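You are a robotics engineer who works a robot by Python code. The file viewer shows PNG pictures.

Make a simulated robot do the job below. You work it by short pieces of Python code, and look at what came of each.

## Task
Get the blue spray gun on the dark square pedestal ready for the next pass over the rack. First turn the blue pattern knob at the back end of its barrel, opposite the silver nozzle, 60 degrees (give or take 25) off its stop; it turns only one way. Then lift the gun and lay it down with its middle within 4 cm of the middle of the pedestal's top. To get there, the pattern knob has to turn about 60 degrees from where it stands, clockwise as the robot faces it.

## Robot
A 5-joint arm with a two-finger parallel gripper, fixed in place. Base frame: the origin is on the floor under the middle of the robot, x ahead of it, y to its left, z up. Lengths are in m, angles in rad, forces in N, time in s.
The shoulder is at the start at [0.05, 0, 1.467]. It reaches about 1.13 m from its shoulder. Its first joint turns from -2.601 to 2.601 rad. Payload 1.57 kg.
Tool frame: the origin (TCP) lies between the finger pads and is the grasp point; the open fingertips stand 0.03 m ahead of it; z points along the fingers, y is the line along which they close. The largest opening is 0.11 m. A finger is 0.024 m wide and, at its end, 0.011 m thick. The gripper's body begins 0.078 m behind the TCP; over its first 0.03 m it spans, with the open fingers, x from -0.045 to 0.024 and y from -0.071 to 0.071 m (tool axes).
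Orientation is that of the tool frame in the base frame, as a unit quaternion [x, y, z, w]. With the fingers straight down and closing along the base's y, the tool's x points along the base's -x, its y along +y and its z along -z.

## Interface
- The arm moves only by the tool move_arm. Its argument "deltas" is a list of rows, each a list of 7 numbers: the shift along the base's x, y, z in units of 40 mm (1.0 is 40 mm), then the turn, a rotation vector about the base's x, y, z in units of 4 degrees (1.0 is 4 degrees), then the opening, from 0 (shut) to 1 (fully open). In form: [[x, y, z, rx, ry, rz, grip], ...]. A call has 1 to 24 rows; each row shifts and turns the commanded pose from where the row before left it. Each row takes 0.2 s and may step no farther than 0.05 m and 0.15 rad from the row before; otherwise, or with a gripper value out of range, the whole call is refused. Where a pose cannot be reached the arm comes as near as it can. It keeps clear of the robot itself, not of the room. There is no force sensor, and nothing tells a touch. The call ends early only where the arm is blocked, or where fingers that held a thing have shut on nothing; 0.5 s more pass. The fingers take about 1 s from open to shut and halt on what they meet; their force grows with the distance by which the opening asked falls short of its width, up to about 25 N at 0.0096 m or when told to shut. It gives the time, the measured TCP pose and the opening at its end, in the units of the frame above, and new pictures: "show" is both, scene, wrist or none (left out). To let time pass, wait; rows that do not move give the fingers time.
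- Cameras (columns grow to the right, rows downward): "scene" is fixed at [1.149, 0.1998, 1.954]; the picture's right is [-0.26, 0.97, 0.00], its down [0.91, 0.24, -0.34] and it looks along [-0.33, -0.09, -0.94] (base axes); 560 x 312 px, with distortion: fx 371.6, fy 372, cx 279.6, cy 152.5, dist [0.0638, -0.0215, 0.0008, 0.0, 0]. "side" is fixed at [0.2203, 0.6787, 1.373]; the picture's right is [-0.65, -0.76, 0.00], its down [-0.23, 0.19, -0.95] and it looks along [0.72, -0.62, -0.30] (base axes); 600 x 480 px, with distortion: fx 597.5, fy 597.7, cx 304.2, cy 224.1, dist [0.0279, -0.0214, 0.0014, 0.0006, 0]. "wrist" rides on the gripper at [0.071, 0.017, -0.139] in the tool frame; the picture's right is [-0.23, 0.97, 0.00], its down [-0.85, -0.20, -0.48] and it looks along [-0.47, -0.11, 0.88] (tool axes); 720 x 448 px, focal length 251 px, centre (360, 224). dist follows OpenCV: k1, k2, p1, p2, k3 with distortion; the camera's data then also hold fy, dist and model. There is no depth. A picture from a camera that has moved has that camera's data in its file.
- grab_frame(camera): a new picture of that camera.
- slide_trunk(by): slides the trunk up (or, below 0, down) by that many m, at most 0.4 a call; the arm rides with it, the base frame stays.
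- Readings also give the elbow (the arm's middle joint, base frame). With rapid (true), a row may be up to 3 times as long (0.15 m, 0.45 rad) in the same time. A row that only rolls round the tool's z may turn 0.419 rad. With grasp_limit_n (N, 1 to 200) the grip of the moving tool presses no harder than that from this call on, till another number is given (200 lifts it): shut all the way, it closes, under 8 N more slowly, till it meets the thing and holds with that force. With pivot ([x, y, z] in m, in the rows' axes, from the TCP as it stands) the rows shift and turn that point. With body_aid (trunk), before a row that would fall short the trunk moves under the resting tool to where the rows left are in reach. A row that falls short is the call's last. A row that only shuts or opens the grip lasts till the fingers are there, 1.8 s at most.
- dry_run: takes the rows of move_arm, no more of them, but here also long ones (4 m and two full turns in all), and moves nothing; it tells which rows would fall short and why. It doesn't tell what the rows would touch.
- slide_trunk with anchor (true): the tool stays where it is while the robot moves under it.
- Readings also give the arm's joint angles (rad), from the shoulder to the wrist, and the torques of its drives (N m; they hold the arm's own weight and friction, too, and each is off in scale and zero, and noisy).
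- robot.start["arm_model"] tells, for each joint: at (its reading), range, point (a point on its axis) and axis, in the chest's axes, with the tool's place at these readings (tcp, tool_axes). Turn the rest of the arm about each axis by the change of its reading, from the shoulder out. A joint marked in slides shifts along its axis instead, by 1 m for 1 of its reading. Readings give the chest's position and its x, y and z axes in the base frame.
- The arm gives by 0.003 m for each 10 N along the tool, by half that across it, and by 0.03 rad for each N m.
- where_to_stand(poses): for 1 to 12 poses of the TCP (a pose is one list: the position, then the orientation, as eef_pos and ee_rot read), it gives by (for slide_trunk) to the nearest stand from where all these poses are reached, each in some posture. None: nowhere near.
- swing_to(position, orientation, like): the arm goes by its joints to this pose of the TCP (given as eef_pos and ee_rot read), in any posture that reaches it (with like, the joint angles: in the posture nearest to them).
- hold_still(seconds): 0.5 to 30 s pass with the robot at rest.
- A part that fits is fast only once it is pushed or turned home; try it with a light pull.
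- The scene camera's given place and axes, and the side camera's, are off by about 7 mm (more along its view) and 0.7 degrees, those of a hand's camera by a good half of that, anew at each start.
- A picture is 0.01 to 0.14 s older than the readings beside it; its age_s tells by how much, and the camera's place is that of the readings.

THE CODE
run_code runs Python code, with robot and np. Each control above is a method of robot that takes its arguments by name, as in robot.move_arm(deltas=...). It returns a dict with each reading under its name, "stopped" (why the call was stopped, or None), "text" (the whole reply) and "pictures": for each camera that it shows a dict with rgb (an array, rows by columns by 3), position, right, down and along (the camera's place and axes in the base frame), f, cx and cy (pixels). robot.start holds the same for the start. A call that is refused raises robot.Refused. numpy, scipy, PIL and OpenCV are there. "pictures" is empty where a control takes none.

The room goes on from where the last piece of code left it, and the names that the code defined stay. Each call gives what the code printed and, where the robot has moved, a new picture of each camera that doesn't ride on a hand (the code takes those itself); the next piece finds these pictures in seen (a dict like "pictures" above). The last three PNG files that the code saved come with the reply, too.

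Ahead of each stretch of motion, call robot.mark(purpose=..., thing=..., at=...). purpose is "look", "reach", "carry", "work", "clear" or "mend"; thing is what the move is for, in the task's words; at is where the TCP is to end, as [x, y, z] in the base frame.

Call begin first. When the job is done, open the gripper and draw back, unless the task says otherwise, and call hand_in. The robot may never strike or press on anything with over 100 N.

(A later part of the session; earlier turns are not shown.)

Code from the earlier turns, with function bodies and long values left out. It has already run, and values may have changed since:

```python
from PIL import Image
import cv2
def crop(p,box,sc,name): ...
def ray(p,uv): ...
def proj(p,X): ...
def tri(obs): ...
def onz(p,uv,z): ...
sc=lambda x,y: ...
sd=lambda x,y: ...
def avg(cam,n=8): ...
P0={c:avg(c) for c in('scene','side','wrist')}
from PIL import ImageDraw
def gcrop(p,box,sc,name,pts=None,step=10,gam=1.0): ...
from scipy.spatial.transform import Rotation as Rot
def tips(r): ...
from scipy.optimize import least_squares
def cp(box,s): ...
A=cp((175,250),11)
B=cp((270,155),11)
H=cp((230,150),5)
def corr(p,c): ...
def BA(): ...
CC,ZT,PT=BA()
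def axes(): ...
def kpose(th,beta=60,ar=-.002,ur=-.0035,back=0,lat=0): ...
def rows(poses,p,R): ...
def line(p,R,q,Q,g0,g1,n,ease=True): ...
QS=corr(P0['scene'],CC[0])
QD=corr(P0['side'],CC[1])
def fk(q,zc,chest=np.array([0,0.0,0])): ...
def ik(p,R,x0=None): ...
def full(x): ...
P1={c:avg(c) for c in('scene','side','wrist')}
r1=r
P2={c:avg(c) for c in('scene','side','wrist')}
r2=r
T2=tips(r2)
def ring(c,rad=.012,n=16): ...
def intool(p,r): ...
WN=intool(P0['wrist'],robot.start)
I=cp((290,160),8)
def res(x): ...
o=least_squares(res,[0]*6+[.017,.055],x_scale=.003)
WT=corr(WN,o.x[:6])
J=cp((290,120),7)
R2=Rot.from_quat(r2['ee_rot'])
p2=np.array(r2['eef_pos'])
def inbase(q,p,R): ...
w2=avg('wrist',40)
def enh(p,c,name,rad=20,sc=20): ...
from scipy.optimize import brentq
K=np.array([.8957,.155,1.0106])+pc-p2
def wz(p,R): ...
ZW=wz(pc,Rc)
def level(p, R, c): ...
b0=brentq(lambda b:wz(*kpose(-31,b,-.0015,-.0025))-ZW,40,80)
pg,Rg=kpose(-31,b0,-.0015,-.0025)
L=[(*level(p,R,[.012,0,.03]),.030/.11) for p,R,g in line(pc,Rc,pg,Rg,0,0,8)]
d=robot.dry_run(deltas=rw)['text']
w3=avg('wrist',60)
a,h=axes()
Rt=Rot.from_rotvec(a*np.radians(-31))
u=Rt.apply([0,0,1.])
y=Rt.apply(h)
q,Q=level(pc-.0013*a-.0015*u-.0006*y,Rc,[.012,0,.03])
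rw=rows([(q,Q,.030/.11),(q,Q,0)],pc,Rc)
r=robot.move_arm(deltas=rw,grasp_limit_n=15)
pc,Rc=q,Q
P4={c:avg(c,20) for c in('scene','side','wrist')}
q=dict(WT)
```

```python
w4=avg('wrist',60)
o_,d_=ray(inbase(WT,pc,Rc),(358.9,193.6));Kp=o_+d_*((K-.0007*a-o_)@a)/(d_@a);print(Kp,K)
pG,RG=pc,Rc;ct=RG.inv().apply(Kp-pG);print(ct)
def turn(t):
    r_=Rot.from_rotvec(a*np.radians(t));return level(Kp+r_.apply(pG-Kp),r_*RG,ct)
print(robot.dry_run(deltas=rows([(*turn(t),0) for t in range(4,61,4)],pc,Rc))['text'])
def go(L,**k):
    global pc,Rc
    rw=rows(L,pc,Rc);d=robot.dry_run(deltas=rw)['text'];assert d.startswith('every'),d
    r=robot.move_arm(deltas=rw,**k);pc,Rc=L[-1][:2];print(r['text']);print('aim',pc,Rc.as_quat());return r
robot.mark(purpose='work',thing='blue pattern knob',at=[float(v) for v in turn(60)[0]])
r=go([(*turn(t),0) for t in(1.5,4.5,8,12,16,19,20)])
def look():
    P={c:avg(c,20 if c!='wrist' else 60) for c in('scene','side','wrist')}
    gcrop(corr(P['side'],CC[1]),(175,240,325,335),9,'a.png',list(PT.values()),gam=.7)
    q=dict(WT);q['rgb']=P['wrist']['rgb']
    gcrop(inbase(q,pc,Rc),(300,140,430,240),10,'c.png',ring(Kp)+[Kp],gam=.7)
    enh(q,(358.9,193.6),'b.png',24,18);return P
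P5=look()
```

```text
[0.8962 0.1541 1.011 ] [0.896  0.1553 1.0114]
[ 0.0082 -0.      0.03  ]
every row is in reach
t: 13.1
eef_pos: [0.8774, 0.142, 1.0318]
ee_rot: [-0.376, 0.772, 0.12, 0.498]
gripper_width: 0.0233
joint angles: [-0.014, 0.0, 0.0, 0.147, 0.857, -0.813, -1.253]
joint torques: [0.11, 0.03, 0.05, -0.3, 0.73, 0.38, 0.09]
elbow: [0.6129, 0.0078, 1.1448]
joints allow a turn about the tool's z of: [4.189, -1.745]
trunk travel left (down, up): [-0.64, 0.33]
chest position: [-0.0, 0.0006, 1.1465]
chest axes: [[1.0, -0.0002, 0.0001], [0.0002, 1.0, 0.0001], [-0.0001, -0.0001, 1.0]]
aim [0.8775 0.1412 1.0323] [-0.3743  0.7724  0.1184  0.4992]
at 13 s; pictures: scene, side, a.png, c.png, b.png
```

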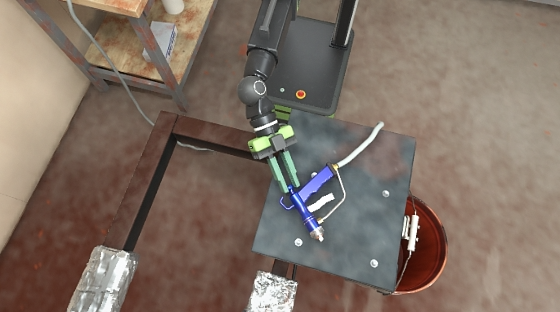

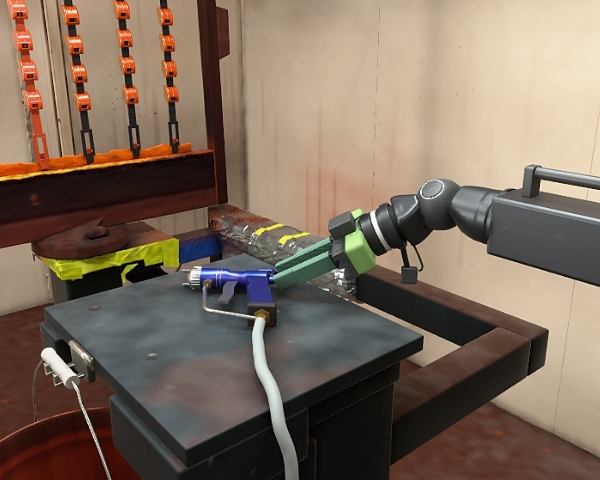

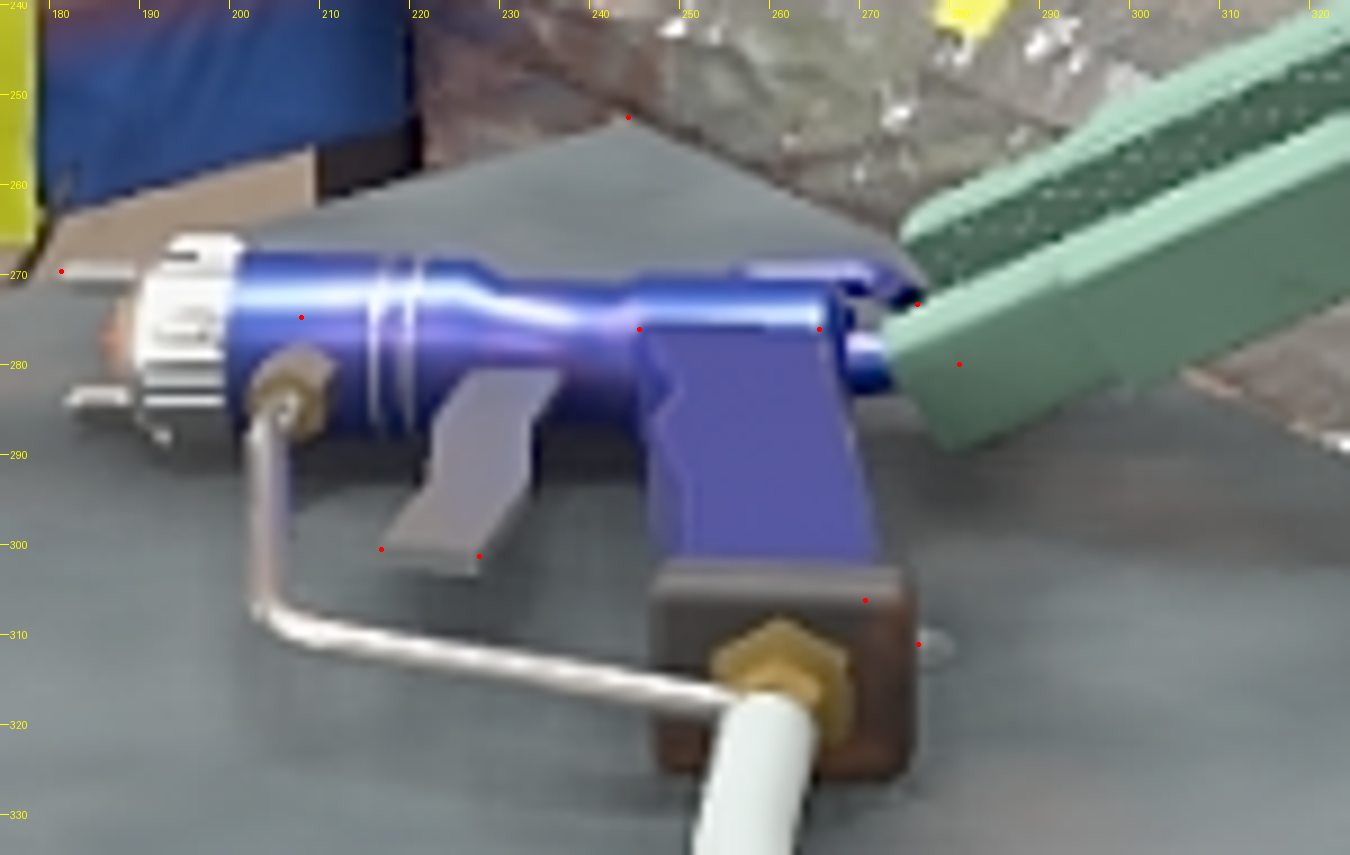

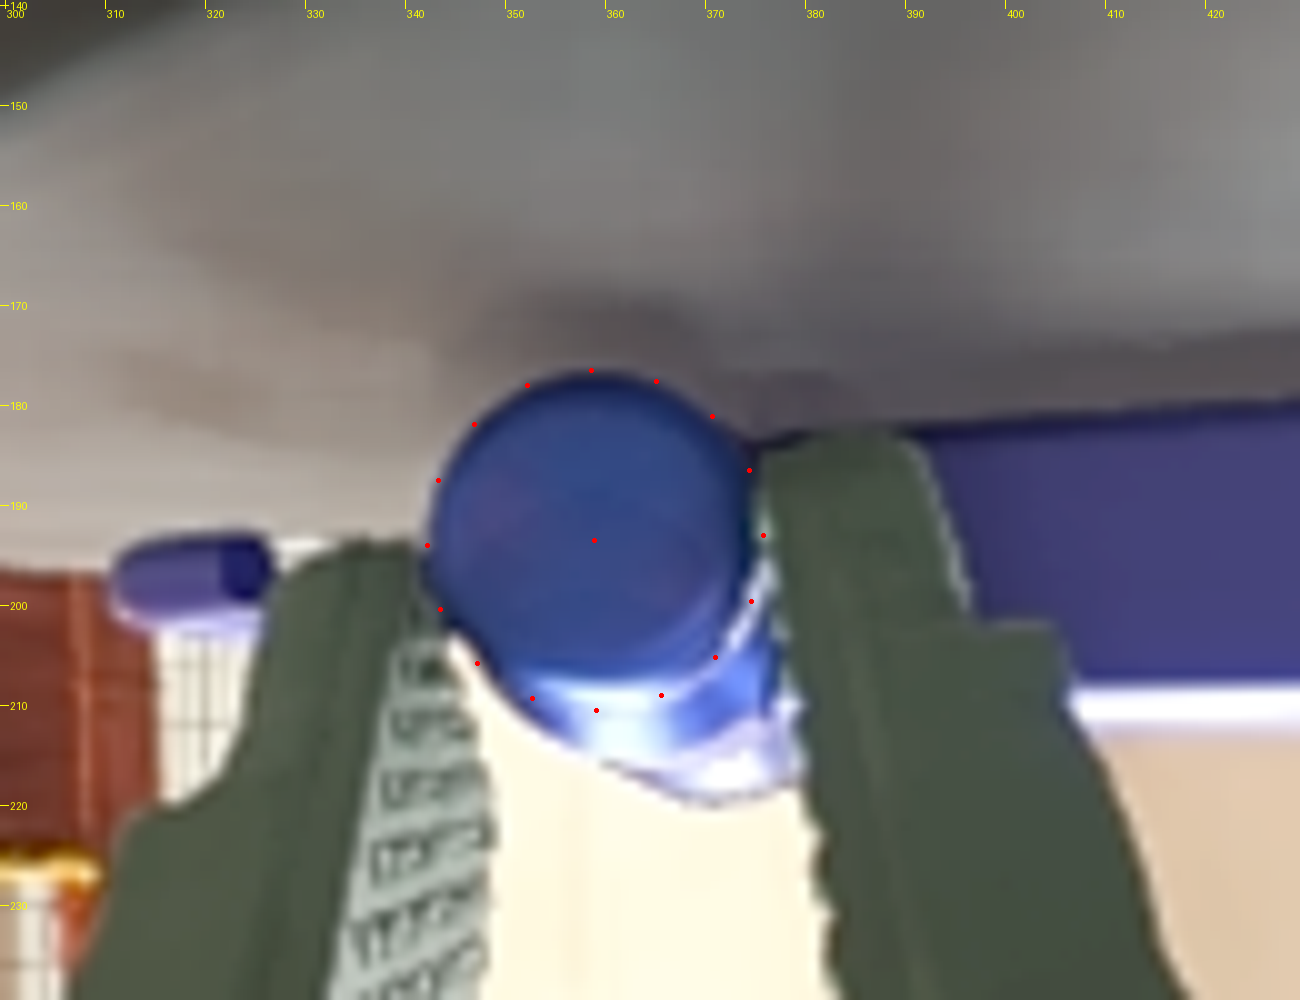

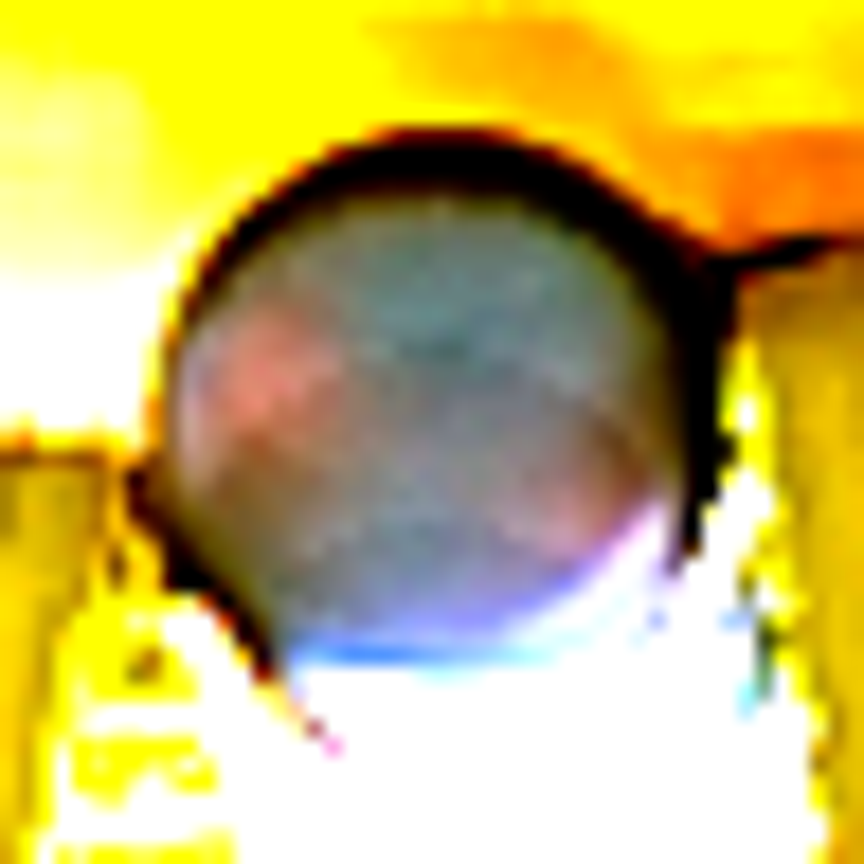

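```python
r=go([(*turn(t),0) for t in(21.5,24.5,28,32,36,40,44,48,52,55.5,58.5,60)])
P6=look()
```

```text
t: 15.9
eef_pos: [0.8912, 0.1322, 1.0312]
ee_rot: [-0.218, 0.831, 0.38, 0.341]
gripper_width: 0.0233
joint angles: [0.072, 0.0, 0.0, 0.227, 1.035, -1.218, -0.787]
joint torques: [0.37, 0.05, 0.04, 1.91, 1.28, 0.59, 0.03]
elbow: [0.696, -0.0489, 1.1437]
joints allow a turn about the tool's z of: [3.665, -2.094]
trunk travel left (down, up): [-0.64, 0.33]
chest position: [-0.0002, 0.0007, 1.1465]
chest axes: [[1.0, -0.0001, 0.0002], [0.0001, 1.0, 0.0], [-0.0002, 0.0, 1.0]]
aim [0.8896 0.1316 1.0314] [-0.2169  0.8316  0.3805  0.3413]
at 16 s; pictures: scene, side, a.png, c.png, b.png
```

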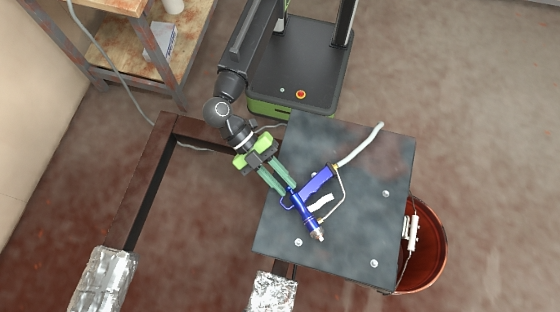

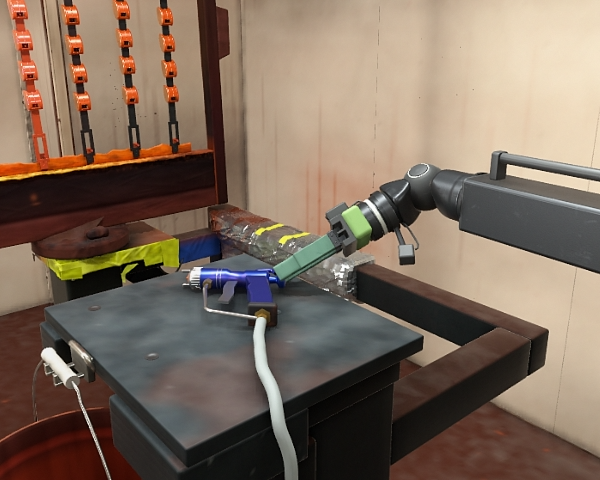

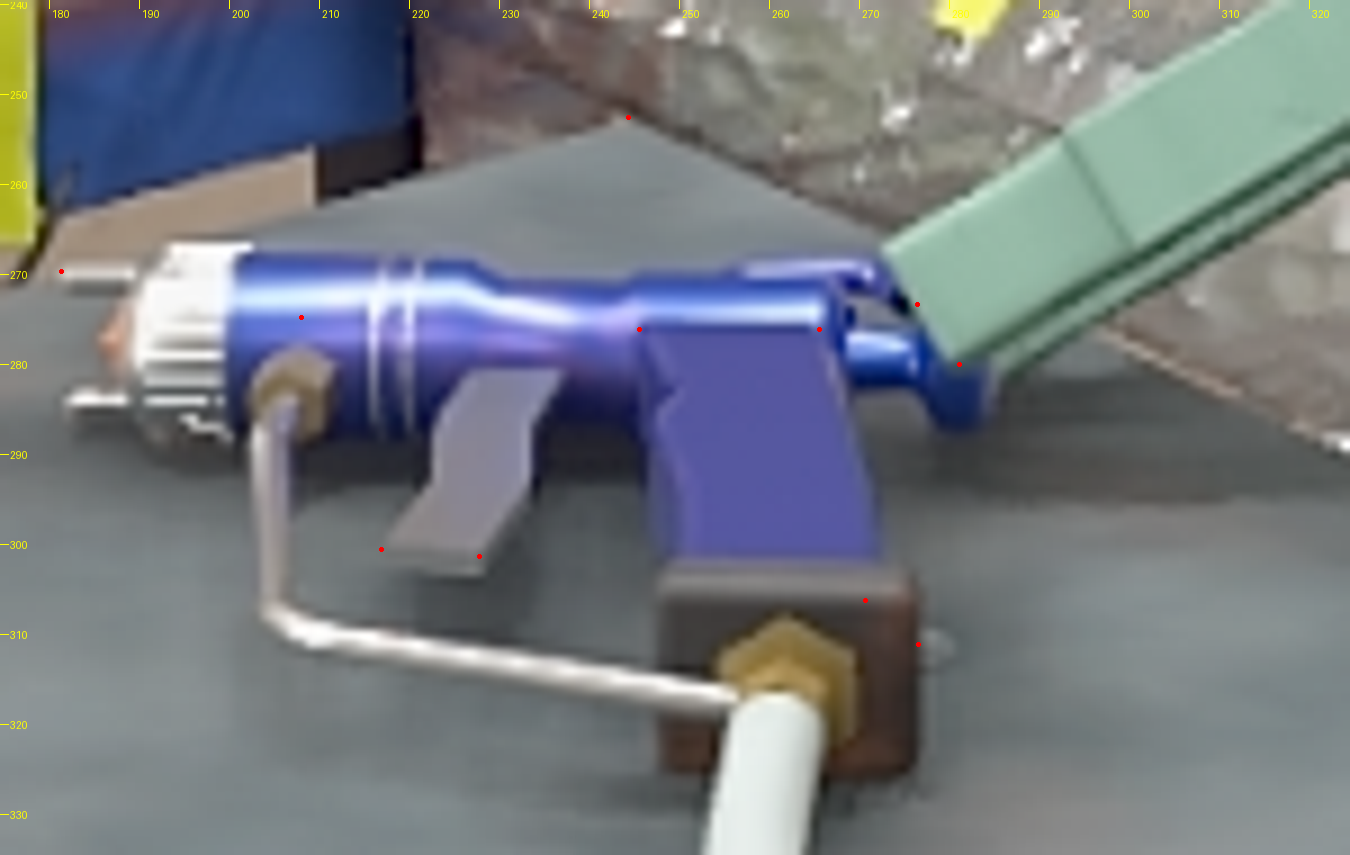

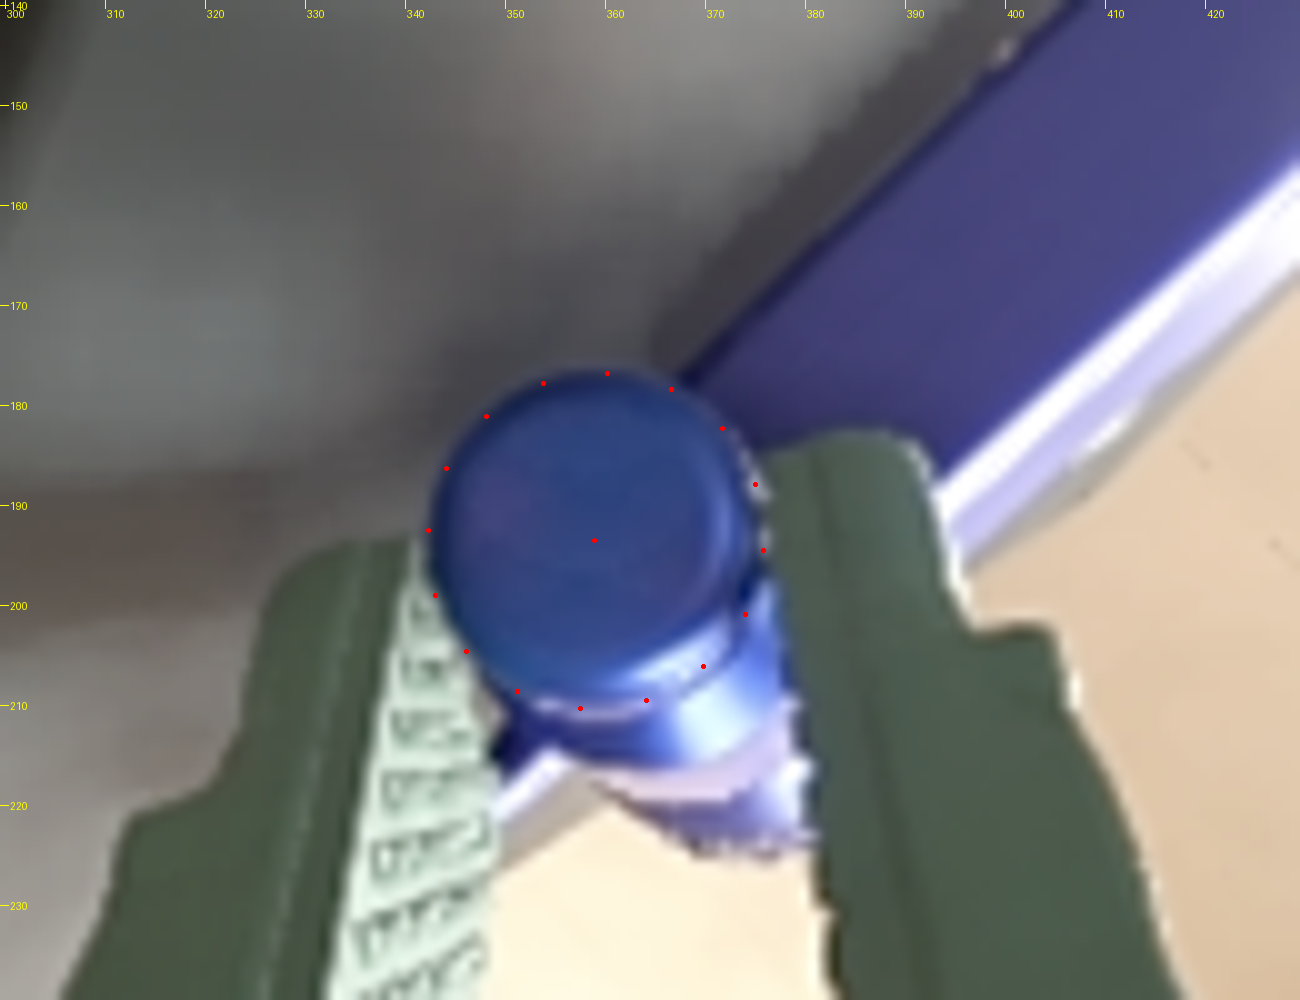

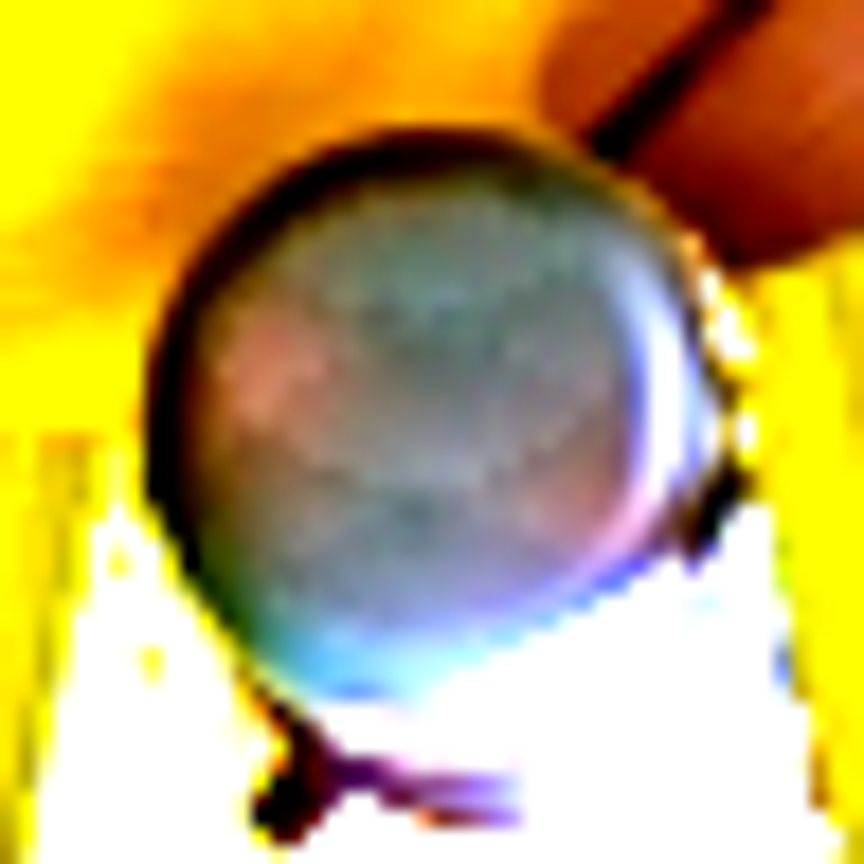

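```python
zt_=Rc.apply([0,0,1.]);g=.0285/.11
L=[(pc,Rc,g)]+[(*level(pc-(.022*a-np.array([0,0,.008]))*s,Rc,ct),g) for s in(.15,.5,.85,1)]
robot.mark(purpose='clear',thing='blue pattern knob',at=[float(v) for v in L[-1][0]])
r=go(L)
P7={c:avg(c,20 if c!='wrist' else 60) for c in('scene','side','wrist')}
enh(P7['wrist'],proj(inbase(WT,pc,Rc),Kp)[0],'b.png',24,18)
def rect(p,z,name,org,pts=(),ra=(-.04,.17),rh=(-.05,.16),res=.0002):
    A_,H_=np.meshgrid(np.arange(*ra,res),np.arange(*rh,res)[::-1])
    X=org+A_.reshape(-1,1)*a+H_.reshape(-1,1)*h;X[:,2]=z
    uv=proj(p,X).reshape(*A_.shape,2).astype(np.float32)
    im=Image.fromarray(cv2.remap(p['rgb'],uv[...,0],uv[...,1],cv2.INTER_CUBIC));d=ImageDraw.Draw(im)
    f=lambda u,v:((u-ra[0])/res,(rh[1]-v)/res)
    for u in np.arange(ra[0],ra[1],.01):
        d.text((f(u,0)[0],0),'%d'%round(u*1000),fill='yellow')
        for v in np.arange(rh[0],rh[1],.01):
            x,y=f(u,v);d.ellipse([x-1,y-1,x+1,y+1],fill='yellow');d.text((0,y-5),'%d'%round(v*1000),fill='yellow')
    for P in pts:
        x,y=f((P-org)@a,(P-org)@h);d.ellipse([x-3,y-3,x+3,y+3],fill='red')
    im.save(name)
rect(corr(P7['scene'],CC[0]),1.021,'a.png',PT['knob']);rect(corr(P7['scene'],CC[0]),1.013,'c.png',PT['knob'])
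```

```text
t: 17.9
eef_pos: [0.8751, 0.1167, 1.039]
ee_rot: [-0.208, 0.825, 0.384, 0.358]
gripper_width: 0.0278
joint angles: [0.098, 0.0, 0.0, 0.206, 1.072, -1.21, -0.805]
joint torques: [0.17, 0.03, 0.04, -0.32, 1.06, 0.19, 0.02]
elbow: [0.6723, -0.0602, 1.1456]
joints allow a turn about the tool's z of: [3.665, -2.094]
trunk travel left (down, up): [-0.64, 0.33]
chest position: [0.0001, 0.0007, 1.1465]
chest axes: [[1.0, -0.0001, 0.0], [0.0001, 1.0, 0.0], [0.0, 0.0, 1.0]]
aim [0.8732 0.1156 1.0386] [-0.2091  0.8245  0.3849  0.3583]
at 18 s; pictures: scene, side, b.png, a.png, c.png
```

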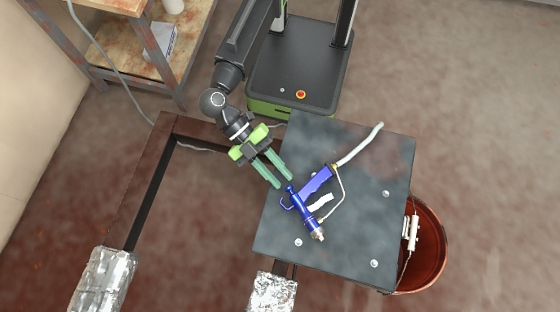

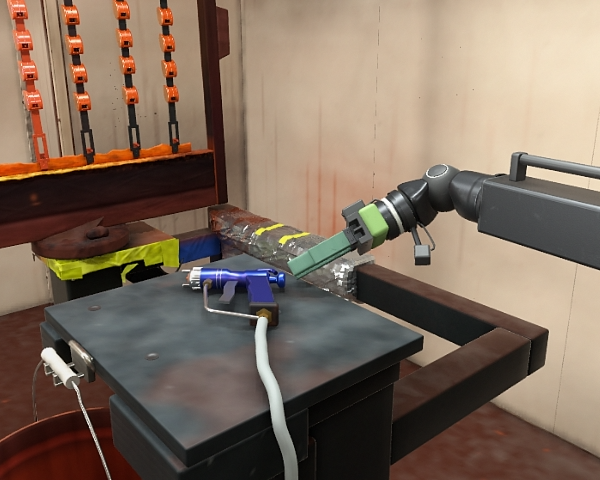

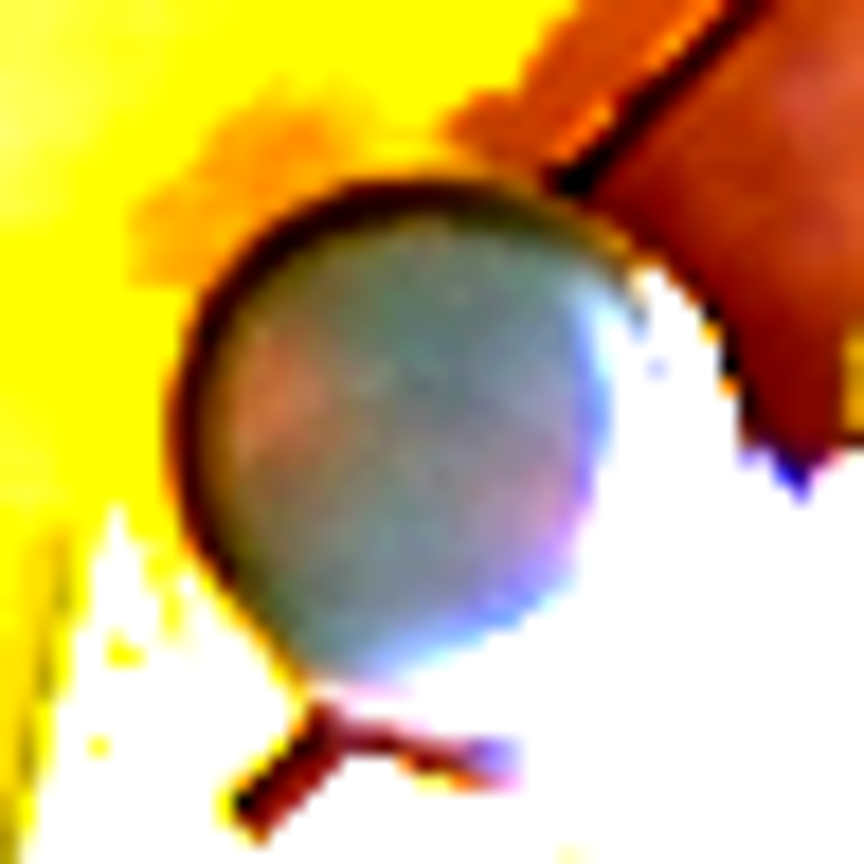

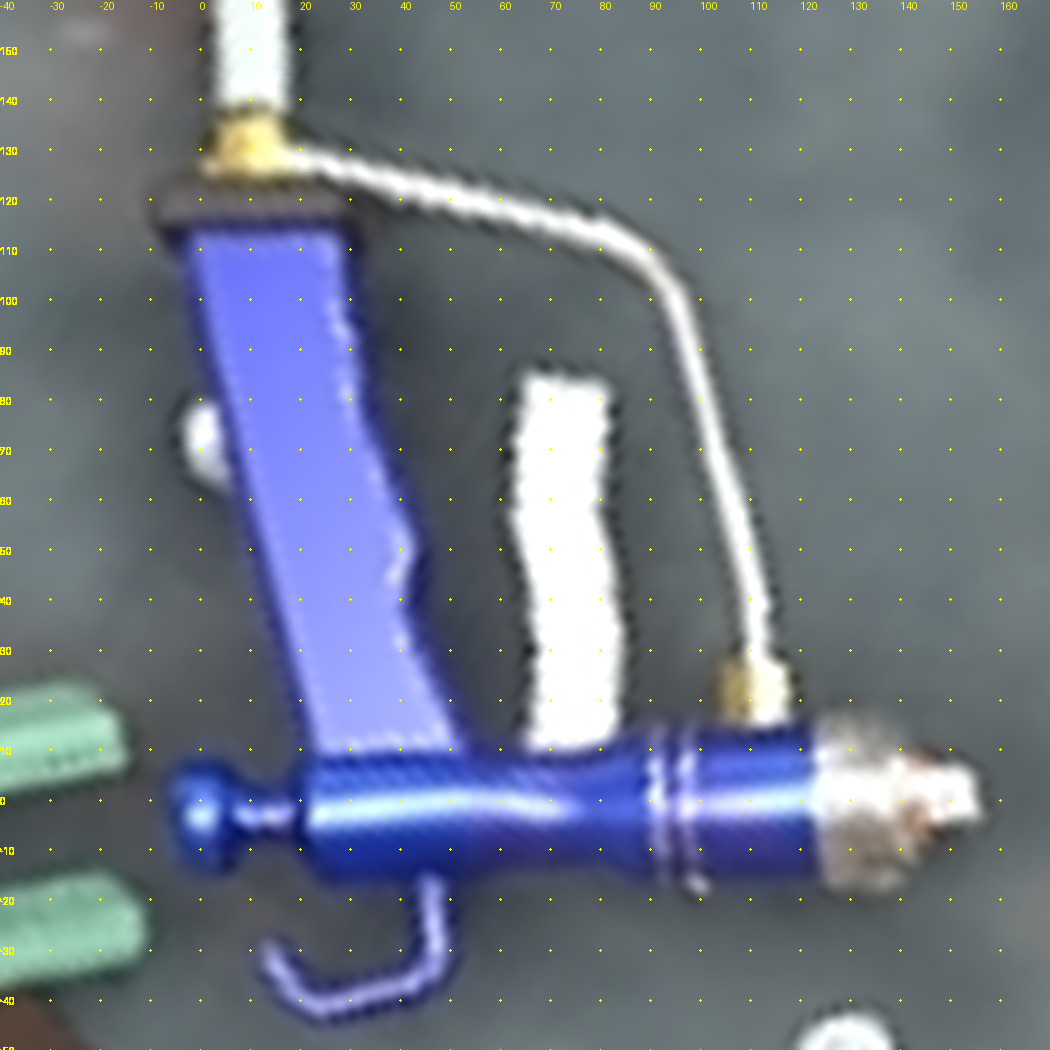

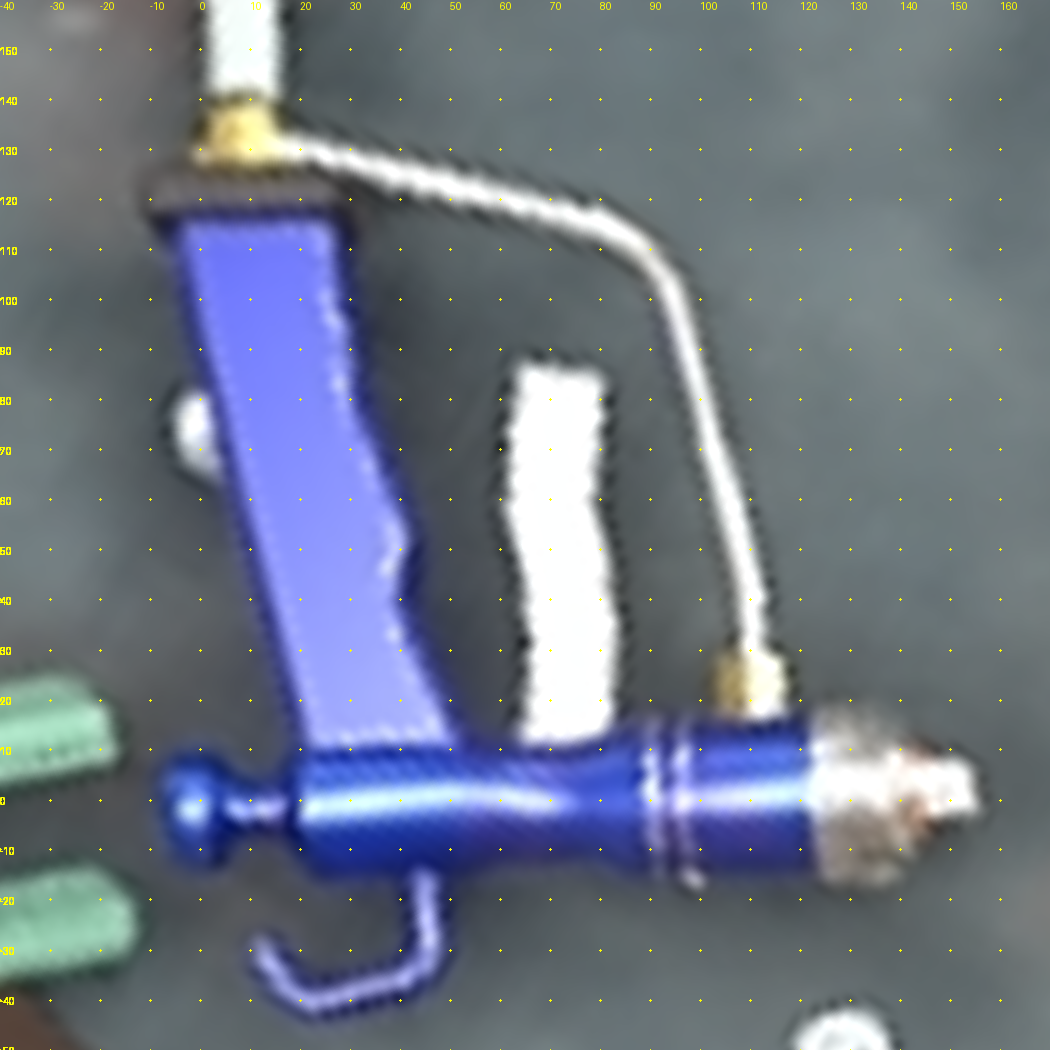

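```python
pc=pc+[.001,.001,0]
Gp=PT['knob']+.027*a+.052*h;Gp[2]=ZT+.034
RH=Rot.from_euler('z',58.8-90,degrees=True)*Rot.from_quat([0,1,0,0])
up=.175
robot.mark(purpose='reach',thing='blue spray gun',at=[float(v) for v in Gp])
r=robot.slide_trunk(by=up);print(r['text']);pc=pc+[0,0,up];ZW+=up
pre=np.array([Gp[0],Gp[1],ZW-.238])
x0=ik(pc,Rc);x1=ik(pre,RH);print(x0,x1)
L=[];n=20
for i in range(1,n+1):
    s=i/n;s=s*s*(3-2*s);x=x0+(x1-x0)*s
    L.append((*fk(full(x),x[5]),(.0285+(.0395-.0285)*min(1,(i//4+1)/3))/.11))
print(max(np.linalg.norm(v[3:6])*4 for v in rows(L,pc,Rc)))
r=go(L)
P8={c:avg(c) for c in('scene','side','wrist')}
gp=lambda u,v,z:np.r_[(PT['knob']+u*a+v*h)[:2],z]
tp=tips(r);tp[:,2]=1.021
q=dict(WT);q['rgb']=P8['wrist']['rgb']
rect(inbase(q,np.array(r['eef_pos']),Rot.from_quat(r['ee_rot'])),1.021,'a.png',PT['knob'],tp)
Image.fromarray(q['rgb']).save('b.png')
```

```text
t: 20.3
eef_pos: [0.874, 0.1162, 1.2122]
ee_rot: [-0.208, 0.825, 0.385, 0.357]
gripper_width: 0.0278
joint angles: [0.098, 0.0, 0.0, 0.204, 1.072, -1.211, -0.805]
joint torques: [-0.46, 0.03, 0.03, 0.2, 1.08, 0.21, 0.03]
elbow: [0.6709, -0.0601, 1.3197]
trunk travel left (down, up): [-0.815, 0.155]
chest position: [0.001, 0.0005, 1.3206]
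chest axes: [[1.0, -0.0001, 0.0001], [0.0001, 1.0, 0.0], [-0.0001, 0.0, 1.0]]
[ 0.0968  0.2051  1.0731 -1.2111 -0.809   1.3199] [-0.2501  0.334   0.0001 -1.5707  0.7946  1.3199]
6.845343856795237
t: 24.6
eef_pos: [0.8784, 0.2098, 1.0822]
ee_rot: [0.268, 0.963, 0.001, -0.002]
gripper_width: 0.0389
joint angles: [-0.248, 0.0, 0.0, 0.335, 0.003, -1.573, 0.789]
joint torques: [-0.31, 0.04, 0.02, -0.19, -0.04, -0.07, 0.04]
elbow: [0.7802, 0.1854, 1.3218]
joints allow a turn about the tool's z of: [2.094, -3.665]
trunk travel left (down, up): [-0.815, 0.155]
chest position: [0.0, 0.0001, 1.3203]
chest axes: [[1.0, 0.0, 0.0], [0.0, 1.0, 0.0], [0.0, 0.0, 1.0]]
aim [0.8777 0.2113 1.082 ] [0.2689 0.9632 0.     0.    ]
at 25 s; pictures: scene, side, a.png, b.png
```

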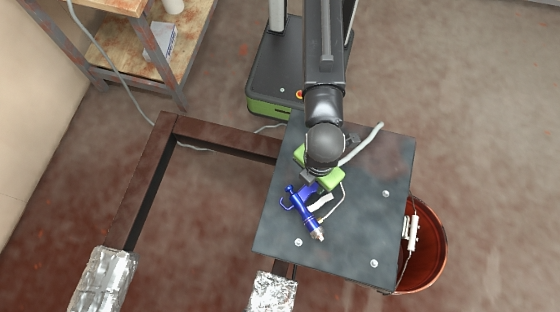

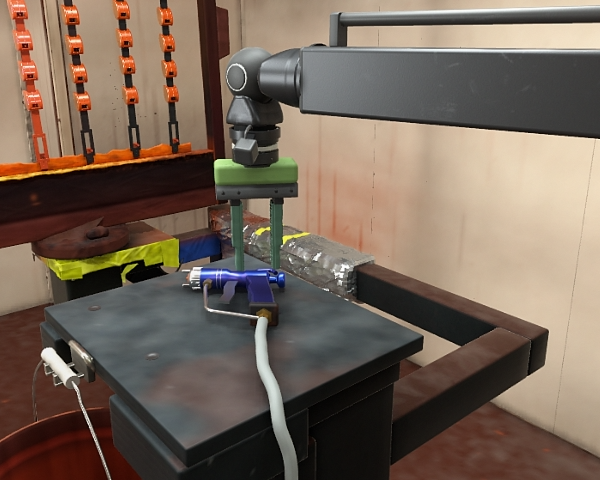

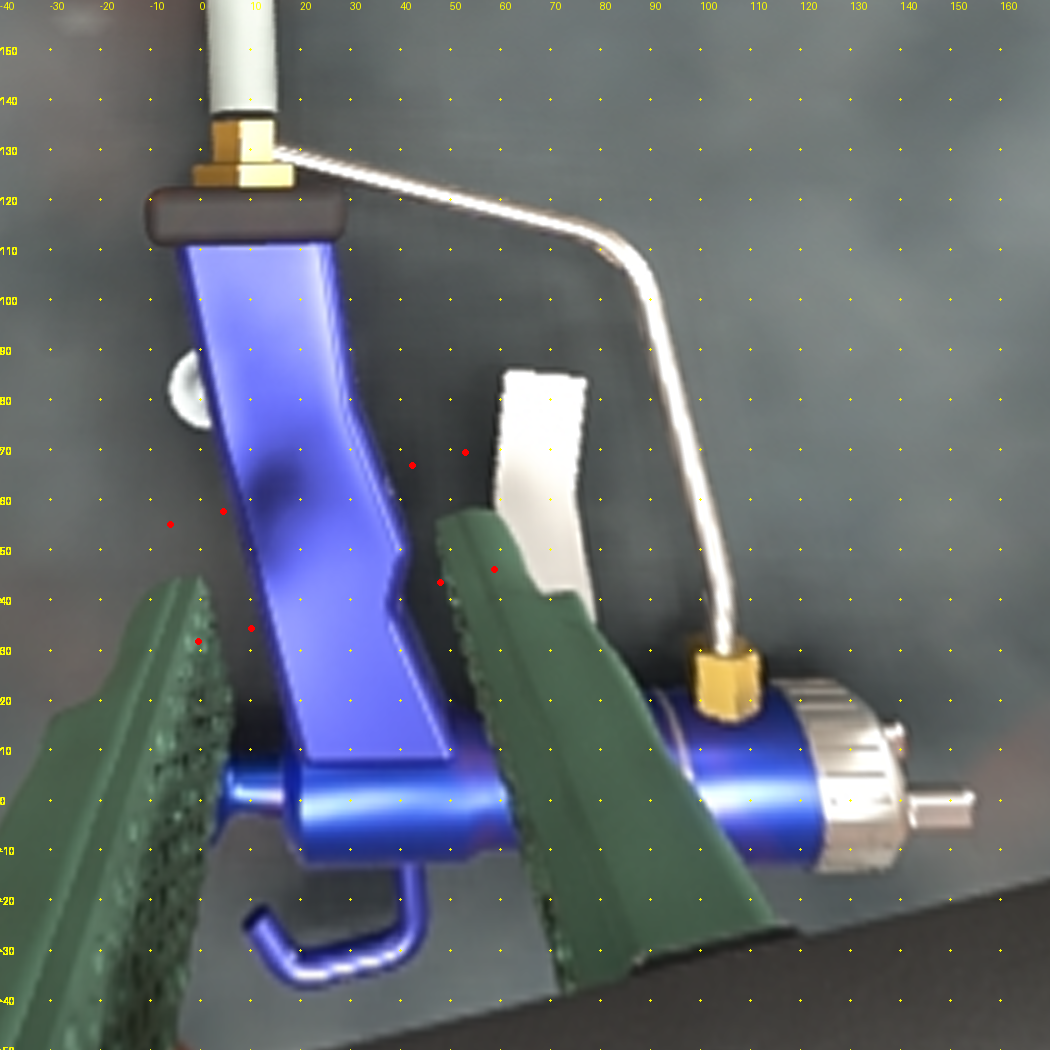

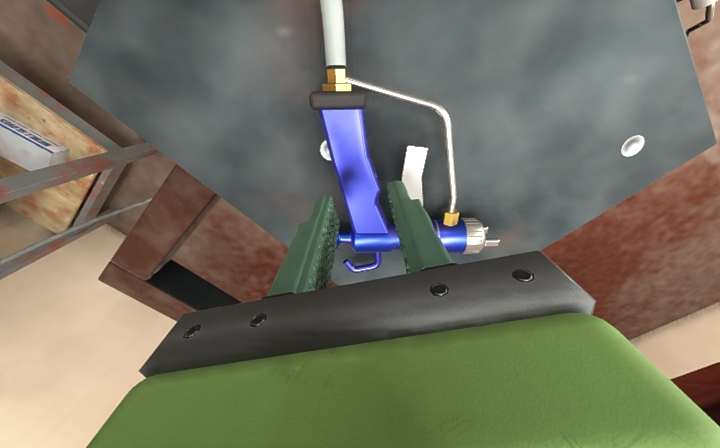

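```python
def trunk(d):
    global pc,ZW
    r=robot.slide_trunk(by=float(d));print(r['text']);pc=pc+[0,0,d];ZW+=d;return r
r=trunk(-.053)
assert r['stopped'] is None and abs(r['eef_pos'][2]-pc[2])<.004
r=go([(pc,Rc,0)],grasp_limit_n=200)
P9={c:avg(c) for c in('scene','side','wrist')}
gcrop(corr(P9['side'],CC[1]),(175,240,325,335),9,'a.png',gam=.7)
gcrop(P9['wrist'],(240,0,600,280),4,'b.png',step=50)
```

```text
t: 25.7
eef_pos: [0.8785, 0.2115, 1.027]
ee_rot: [0.267, 0.964, 0.0, -0.002]
gripper_width: 0.0389
joint angles: [-0.25, 0.0, 0.0, 0.335, 0.003, -1.573, 0.789]
joint torques: [-0.13, 0.03, 0.04, 0.05, 0.02, -0.04, 0.0]
elbow: [0.784, 0.1872, 1.2652]
trunk travel left (down, up): [-0.762, 0.208]
chest position: [-0.0006, 0.0005, 1.2659]
chest axes: [[1.0, 0.0, 0.0], [0.0, 1.0, -0.0001], [0.0, 0.0001, 1.0]]
t: 26.4
eef_pos: [0.8786, 0.2106, 1.0272]
ee_rot: [0.271, 0.963, 0.001, -0.002]
gripper_width: 0.0295
joint angles: [-0.25, 0.0, 0.0, 0.335, 0.003, -1.574, 0.796]
joint torques: [0.3, 0.03, 0.04, 0.07, 0.08, -0.1, 0.05]
elbow: [0.784, 0.1872, 1.2652]
joints allow a turn about the tool's z of: [2.094, -3.665]
trunk travel left (down, up): [-0.762, 0.208]
chest position: [-0.0008, 0.0004, 1.2663]
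chest axes: [[1.0, 0.0, 0.0001], [0.0, 1.0, 0.0], [-0.0001, 0.0, 1.0]]
aim [0.8777 0.2113 1.029 ] [0.2689 0.9632 0.     0.    ]
at 26 s; pictures: scene, side, a.png, b.png
```

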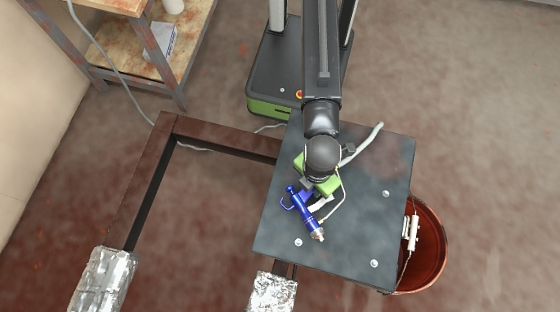

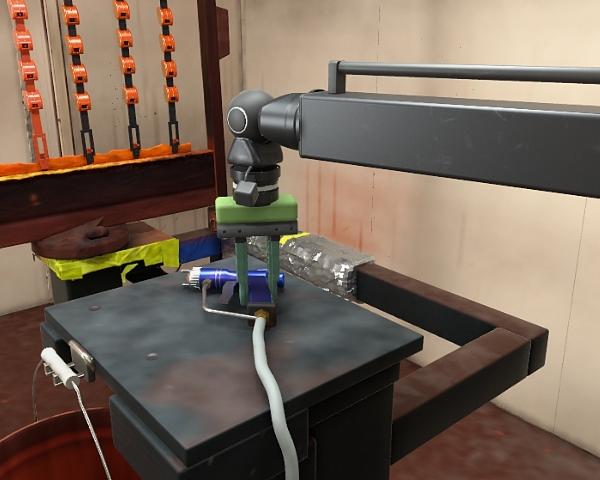

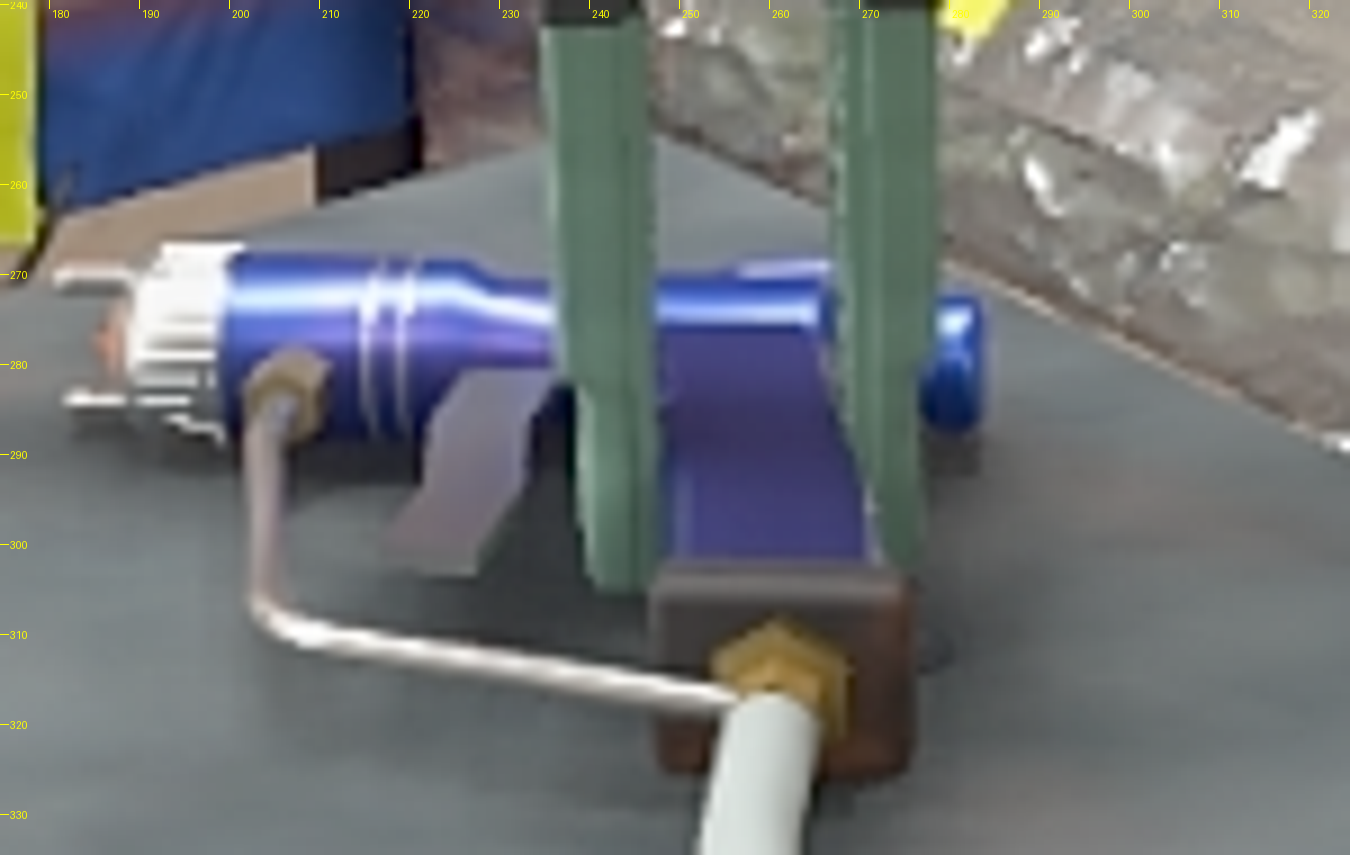

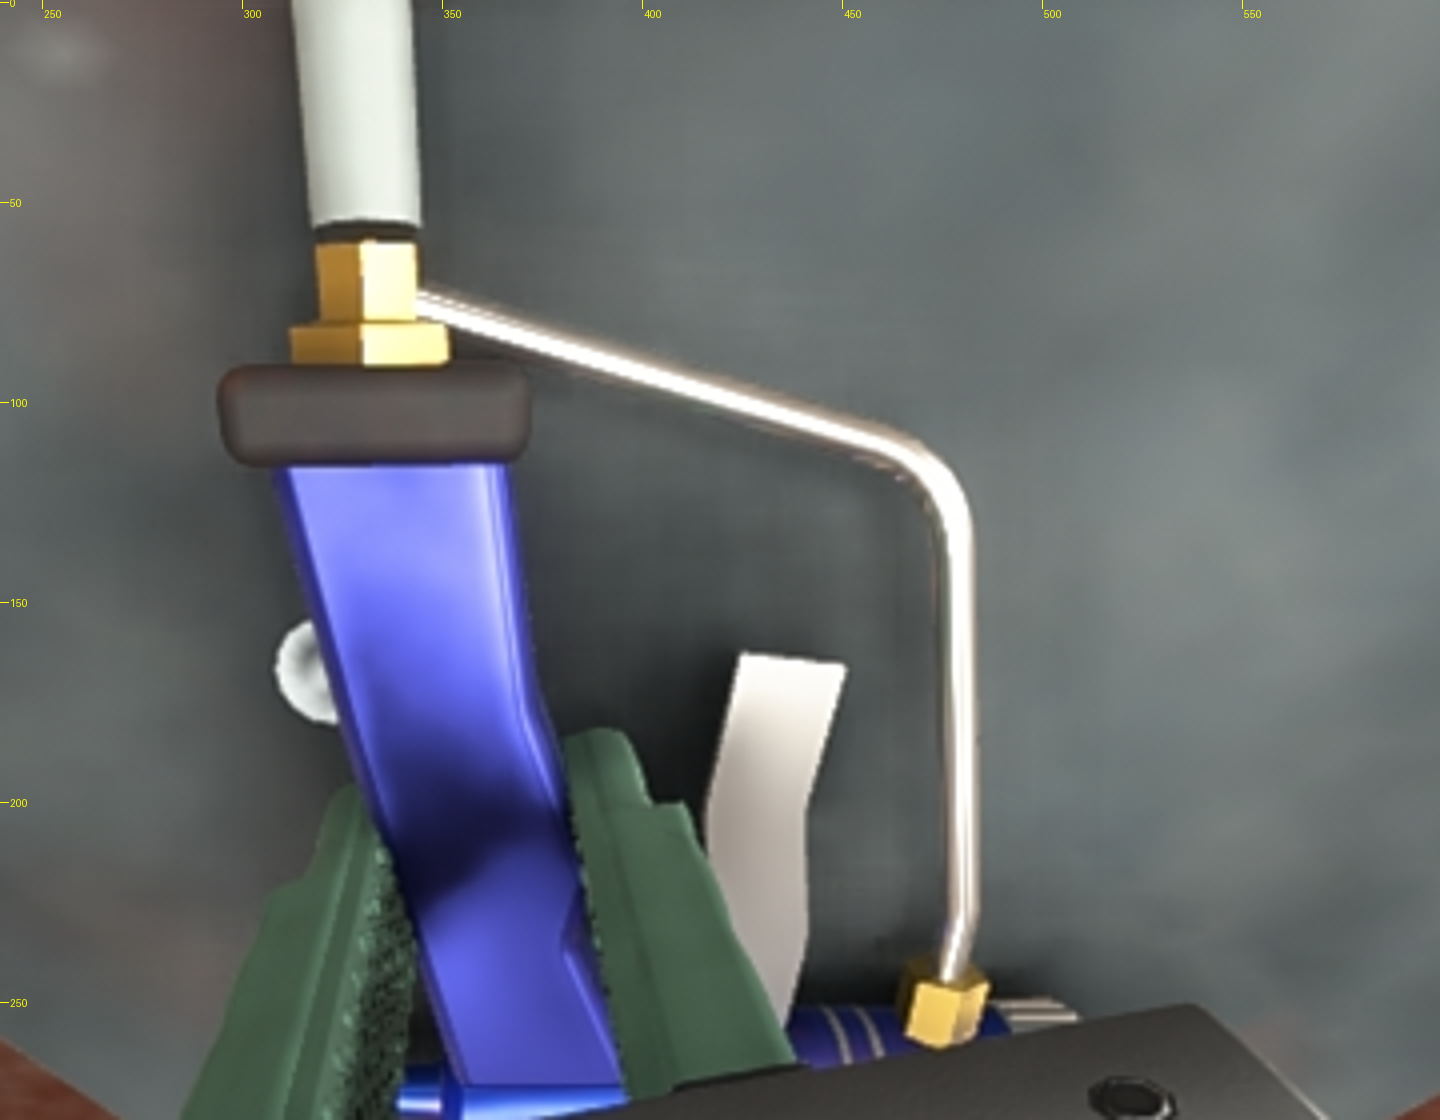

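```python
CEN=np.mean([PT[k] for k in('c_nr','c_nl','c_fl','c_fr')],0)
mid=PT['knob']+.065*a+.041*h
sh=CEN-mid;sh[2]=0;print(CEN,mid,sh,'knob to',PT['knob']+sh,PT['b_nr'])
place=pc+sh
robot.mark(purpose='carry',thing='blue spray gun',at=[float(v) for v in place])
r=trunk(.08)
wl=avg('wrist',4)
def blue(p):
    c=p['rgb'].astype(int);return (c[...,2]-c[...,1]>35)[:280,240:600]
iou=(blue(wl)&blue(P9['wrist'])).sum()/(blue(wl)|blue(P9['wrist'])).sum();print('iou',iou)
if r['gripper_width']>.025 and iou>.8:
    r=go(line(pc,Rc,pc+sh,Rc,0,0,8))
P10={c:avg(c) for c in('scene','side','wrist')}
gcrop(corr(P10['side'],CC[1]),(150,190,330,360),6,'a.png',gam=.7)
gcrop(P10['wrist'],(240,0,600,280),4,'b.png',step=50)
```

```text
[0.8661 0.279  0.9943] [0.9123 0.2305 1.0114] [-0.0462  0.0485  0.    ] knob to [0.8494 0.204  1.0114] [0.8389 0.2083 0.9961]
t: 27.8
eef_pos: [0.8789, 0.2115, 1.1111]
ee_rot: [0.27, 0.963, -0.002, -0.001]
gripper_width: 0.0295
joint angles: [-0.251, 0.0, 0.0, 0.335, -0.002, -1.573, 0.798]
joint torques: [0.75, 0.04, 0.04, 0.53, 0.1, 0.15, 0.05]
elbow: [0.7772, 0.1874, 1.3477]
trunk travel left (down, up): [-0.842, 0.128]
chest position: [0.0005, 0.0004, 1.3487]
chest axes: [[1.0, 0.0, -0.0003], [0.0, 1.0, -0.0002], [0.0003, 0.0002, 1.0]]
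iou 0.9829915560916768
t: 30.0
eef_pos: [0.8331, 0.2593, 1.1108]
ee_rot: [0.271, 0.963, -0.001, -0.001]
gripper_width: 0.0295
joint angles: [-0.319, 0.0, 0.0, 0.305, 0.0, -1.573, 0.866]
joint torques: [0.13, 0.03, 0.03, 0.24, 0.22, 0.01, 0.01]
elbow: [0.7381, 0.2267, 1.3487]
joints allow a turn about the tool's z of: [2.094, -3.84]
trunk travel left (down, up): [-0.842, 0.128]
chest position: [0.0006, 0.0004, 1.3486]
chest axes: [[1.0, 0.0, -0.0004], [0.0, 1.0, -0.0002], [0.0004, 0.0002, 1.0]]
aim [0.8315 0.2598 1.109 ] [0.2689 0.9632 0.     0.    ]
at 30 s; pictures: scene, side, a.png, b.png
```

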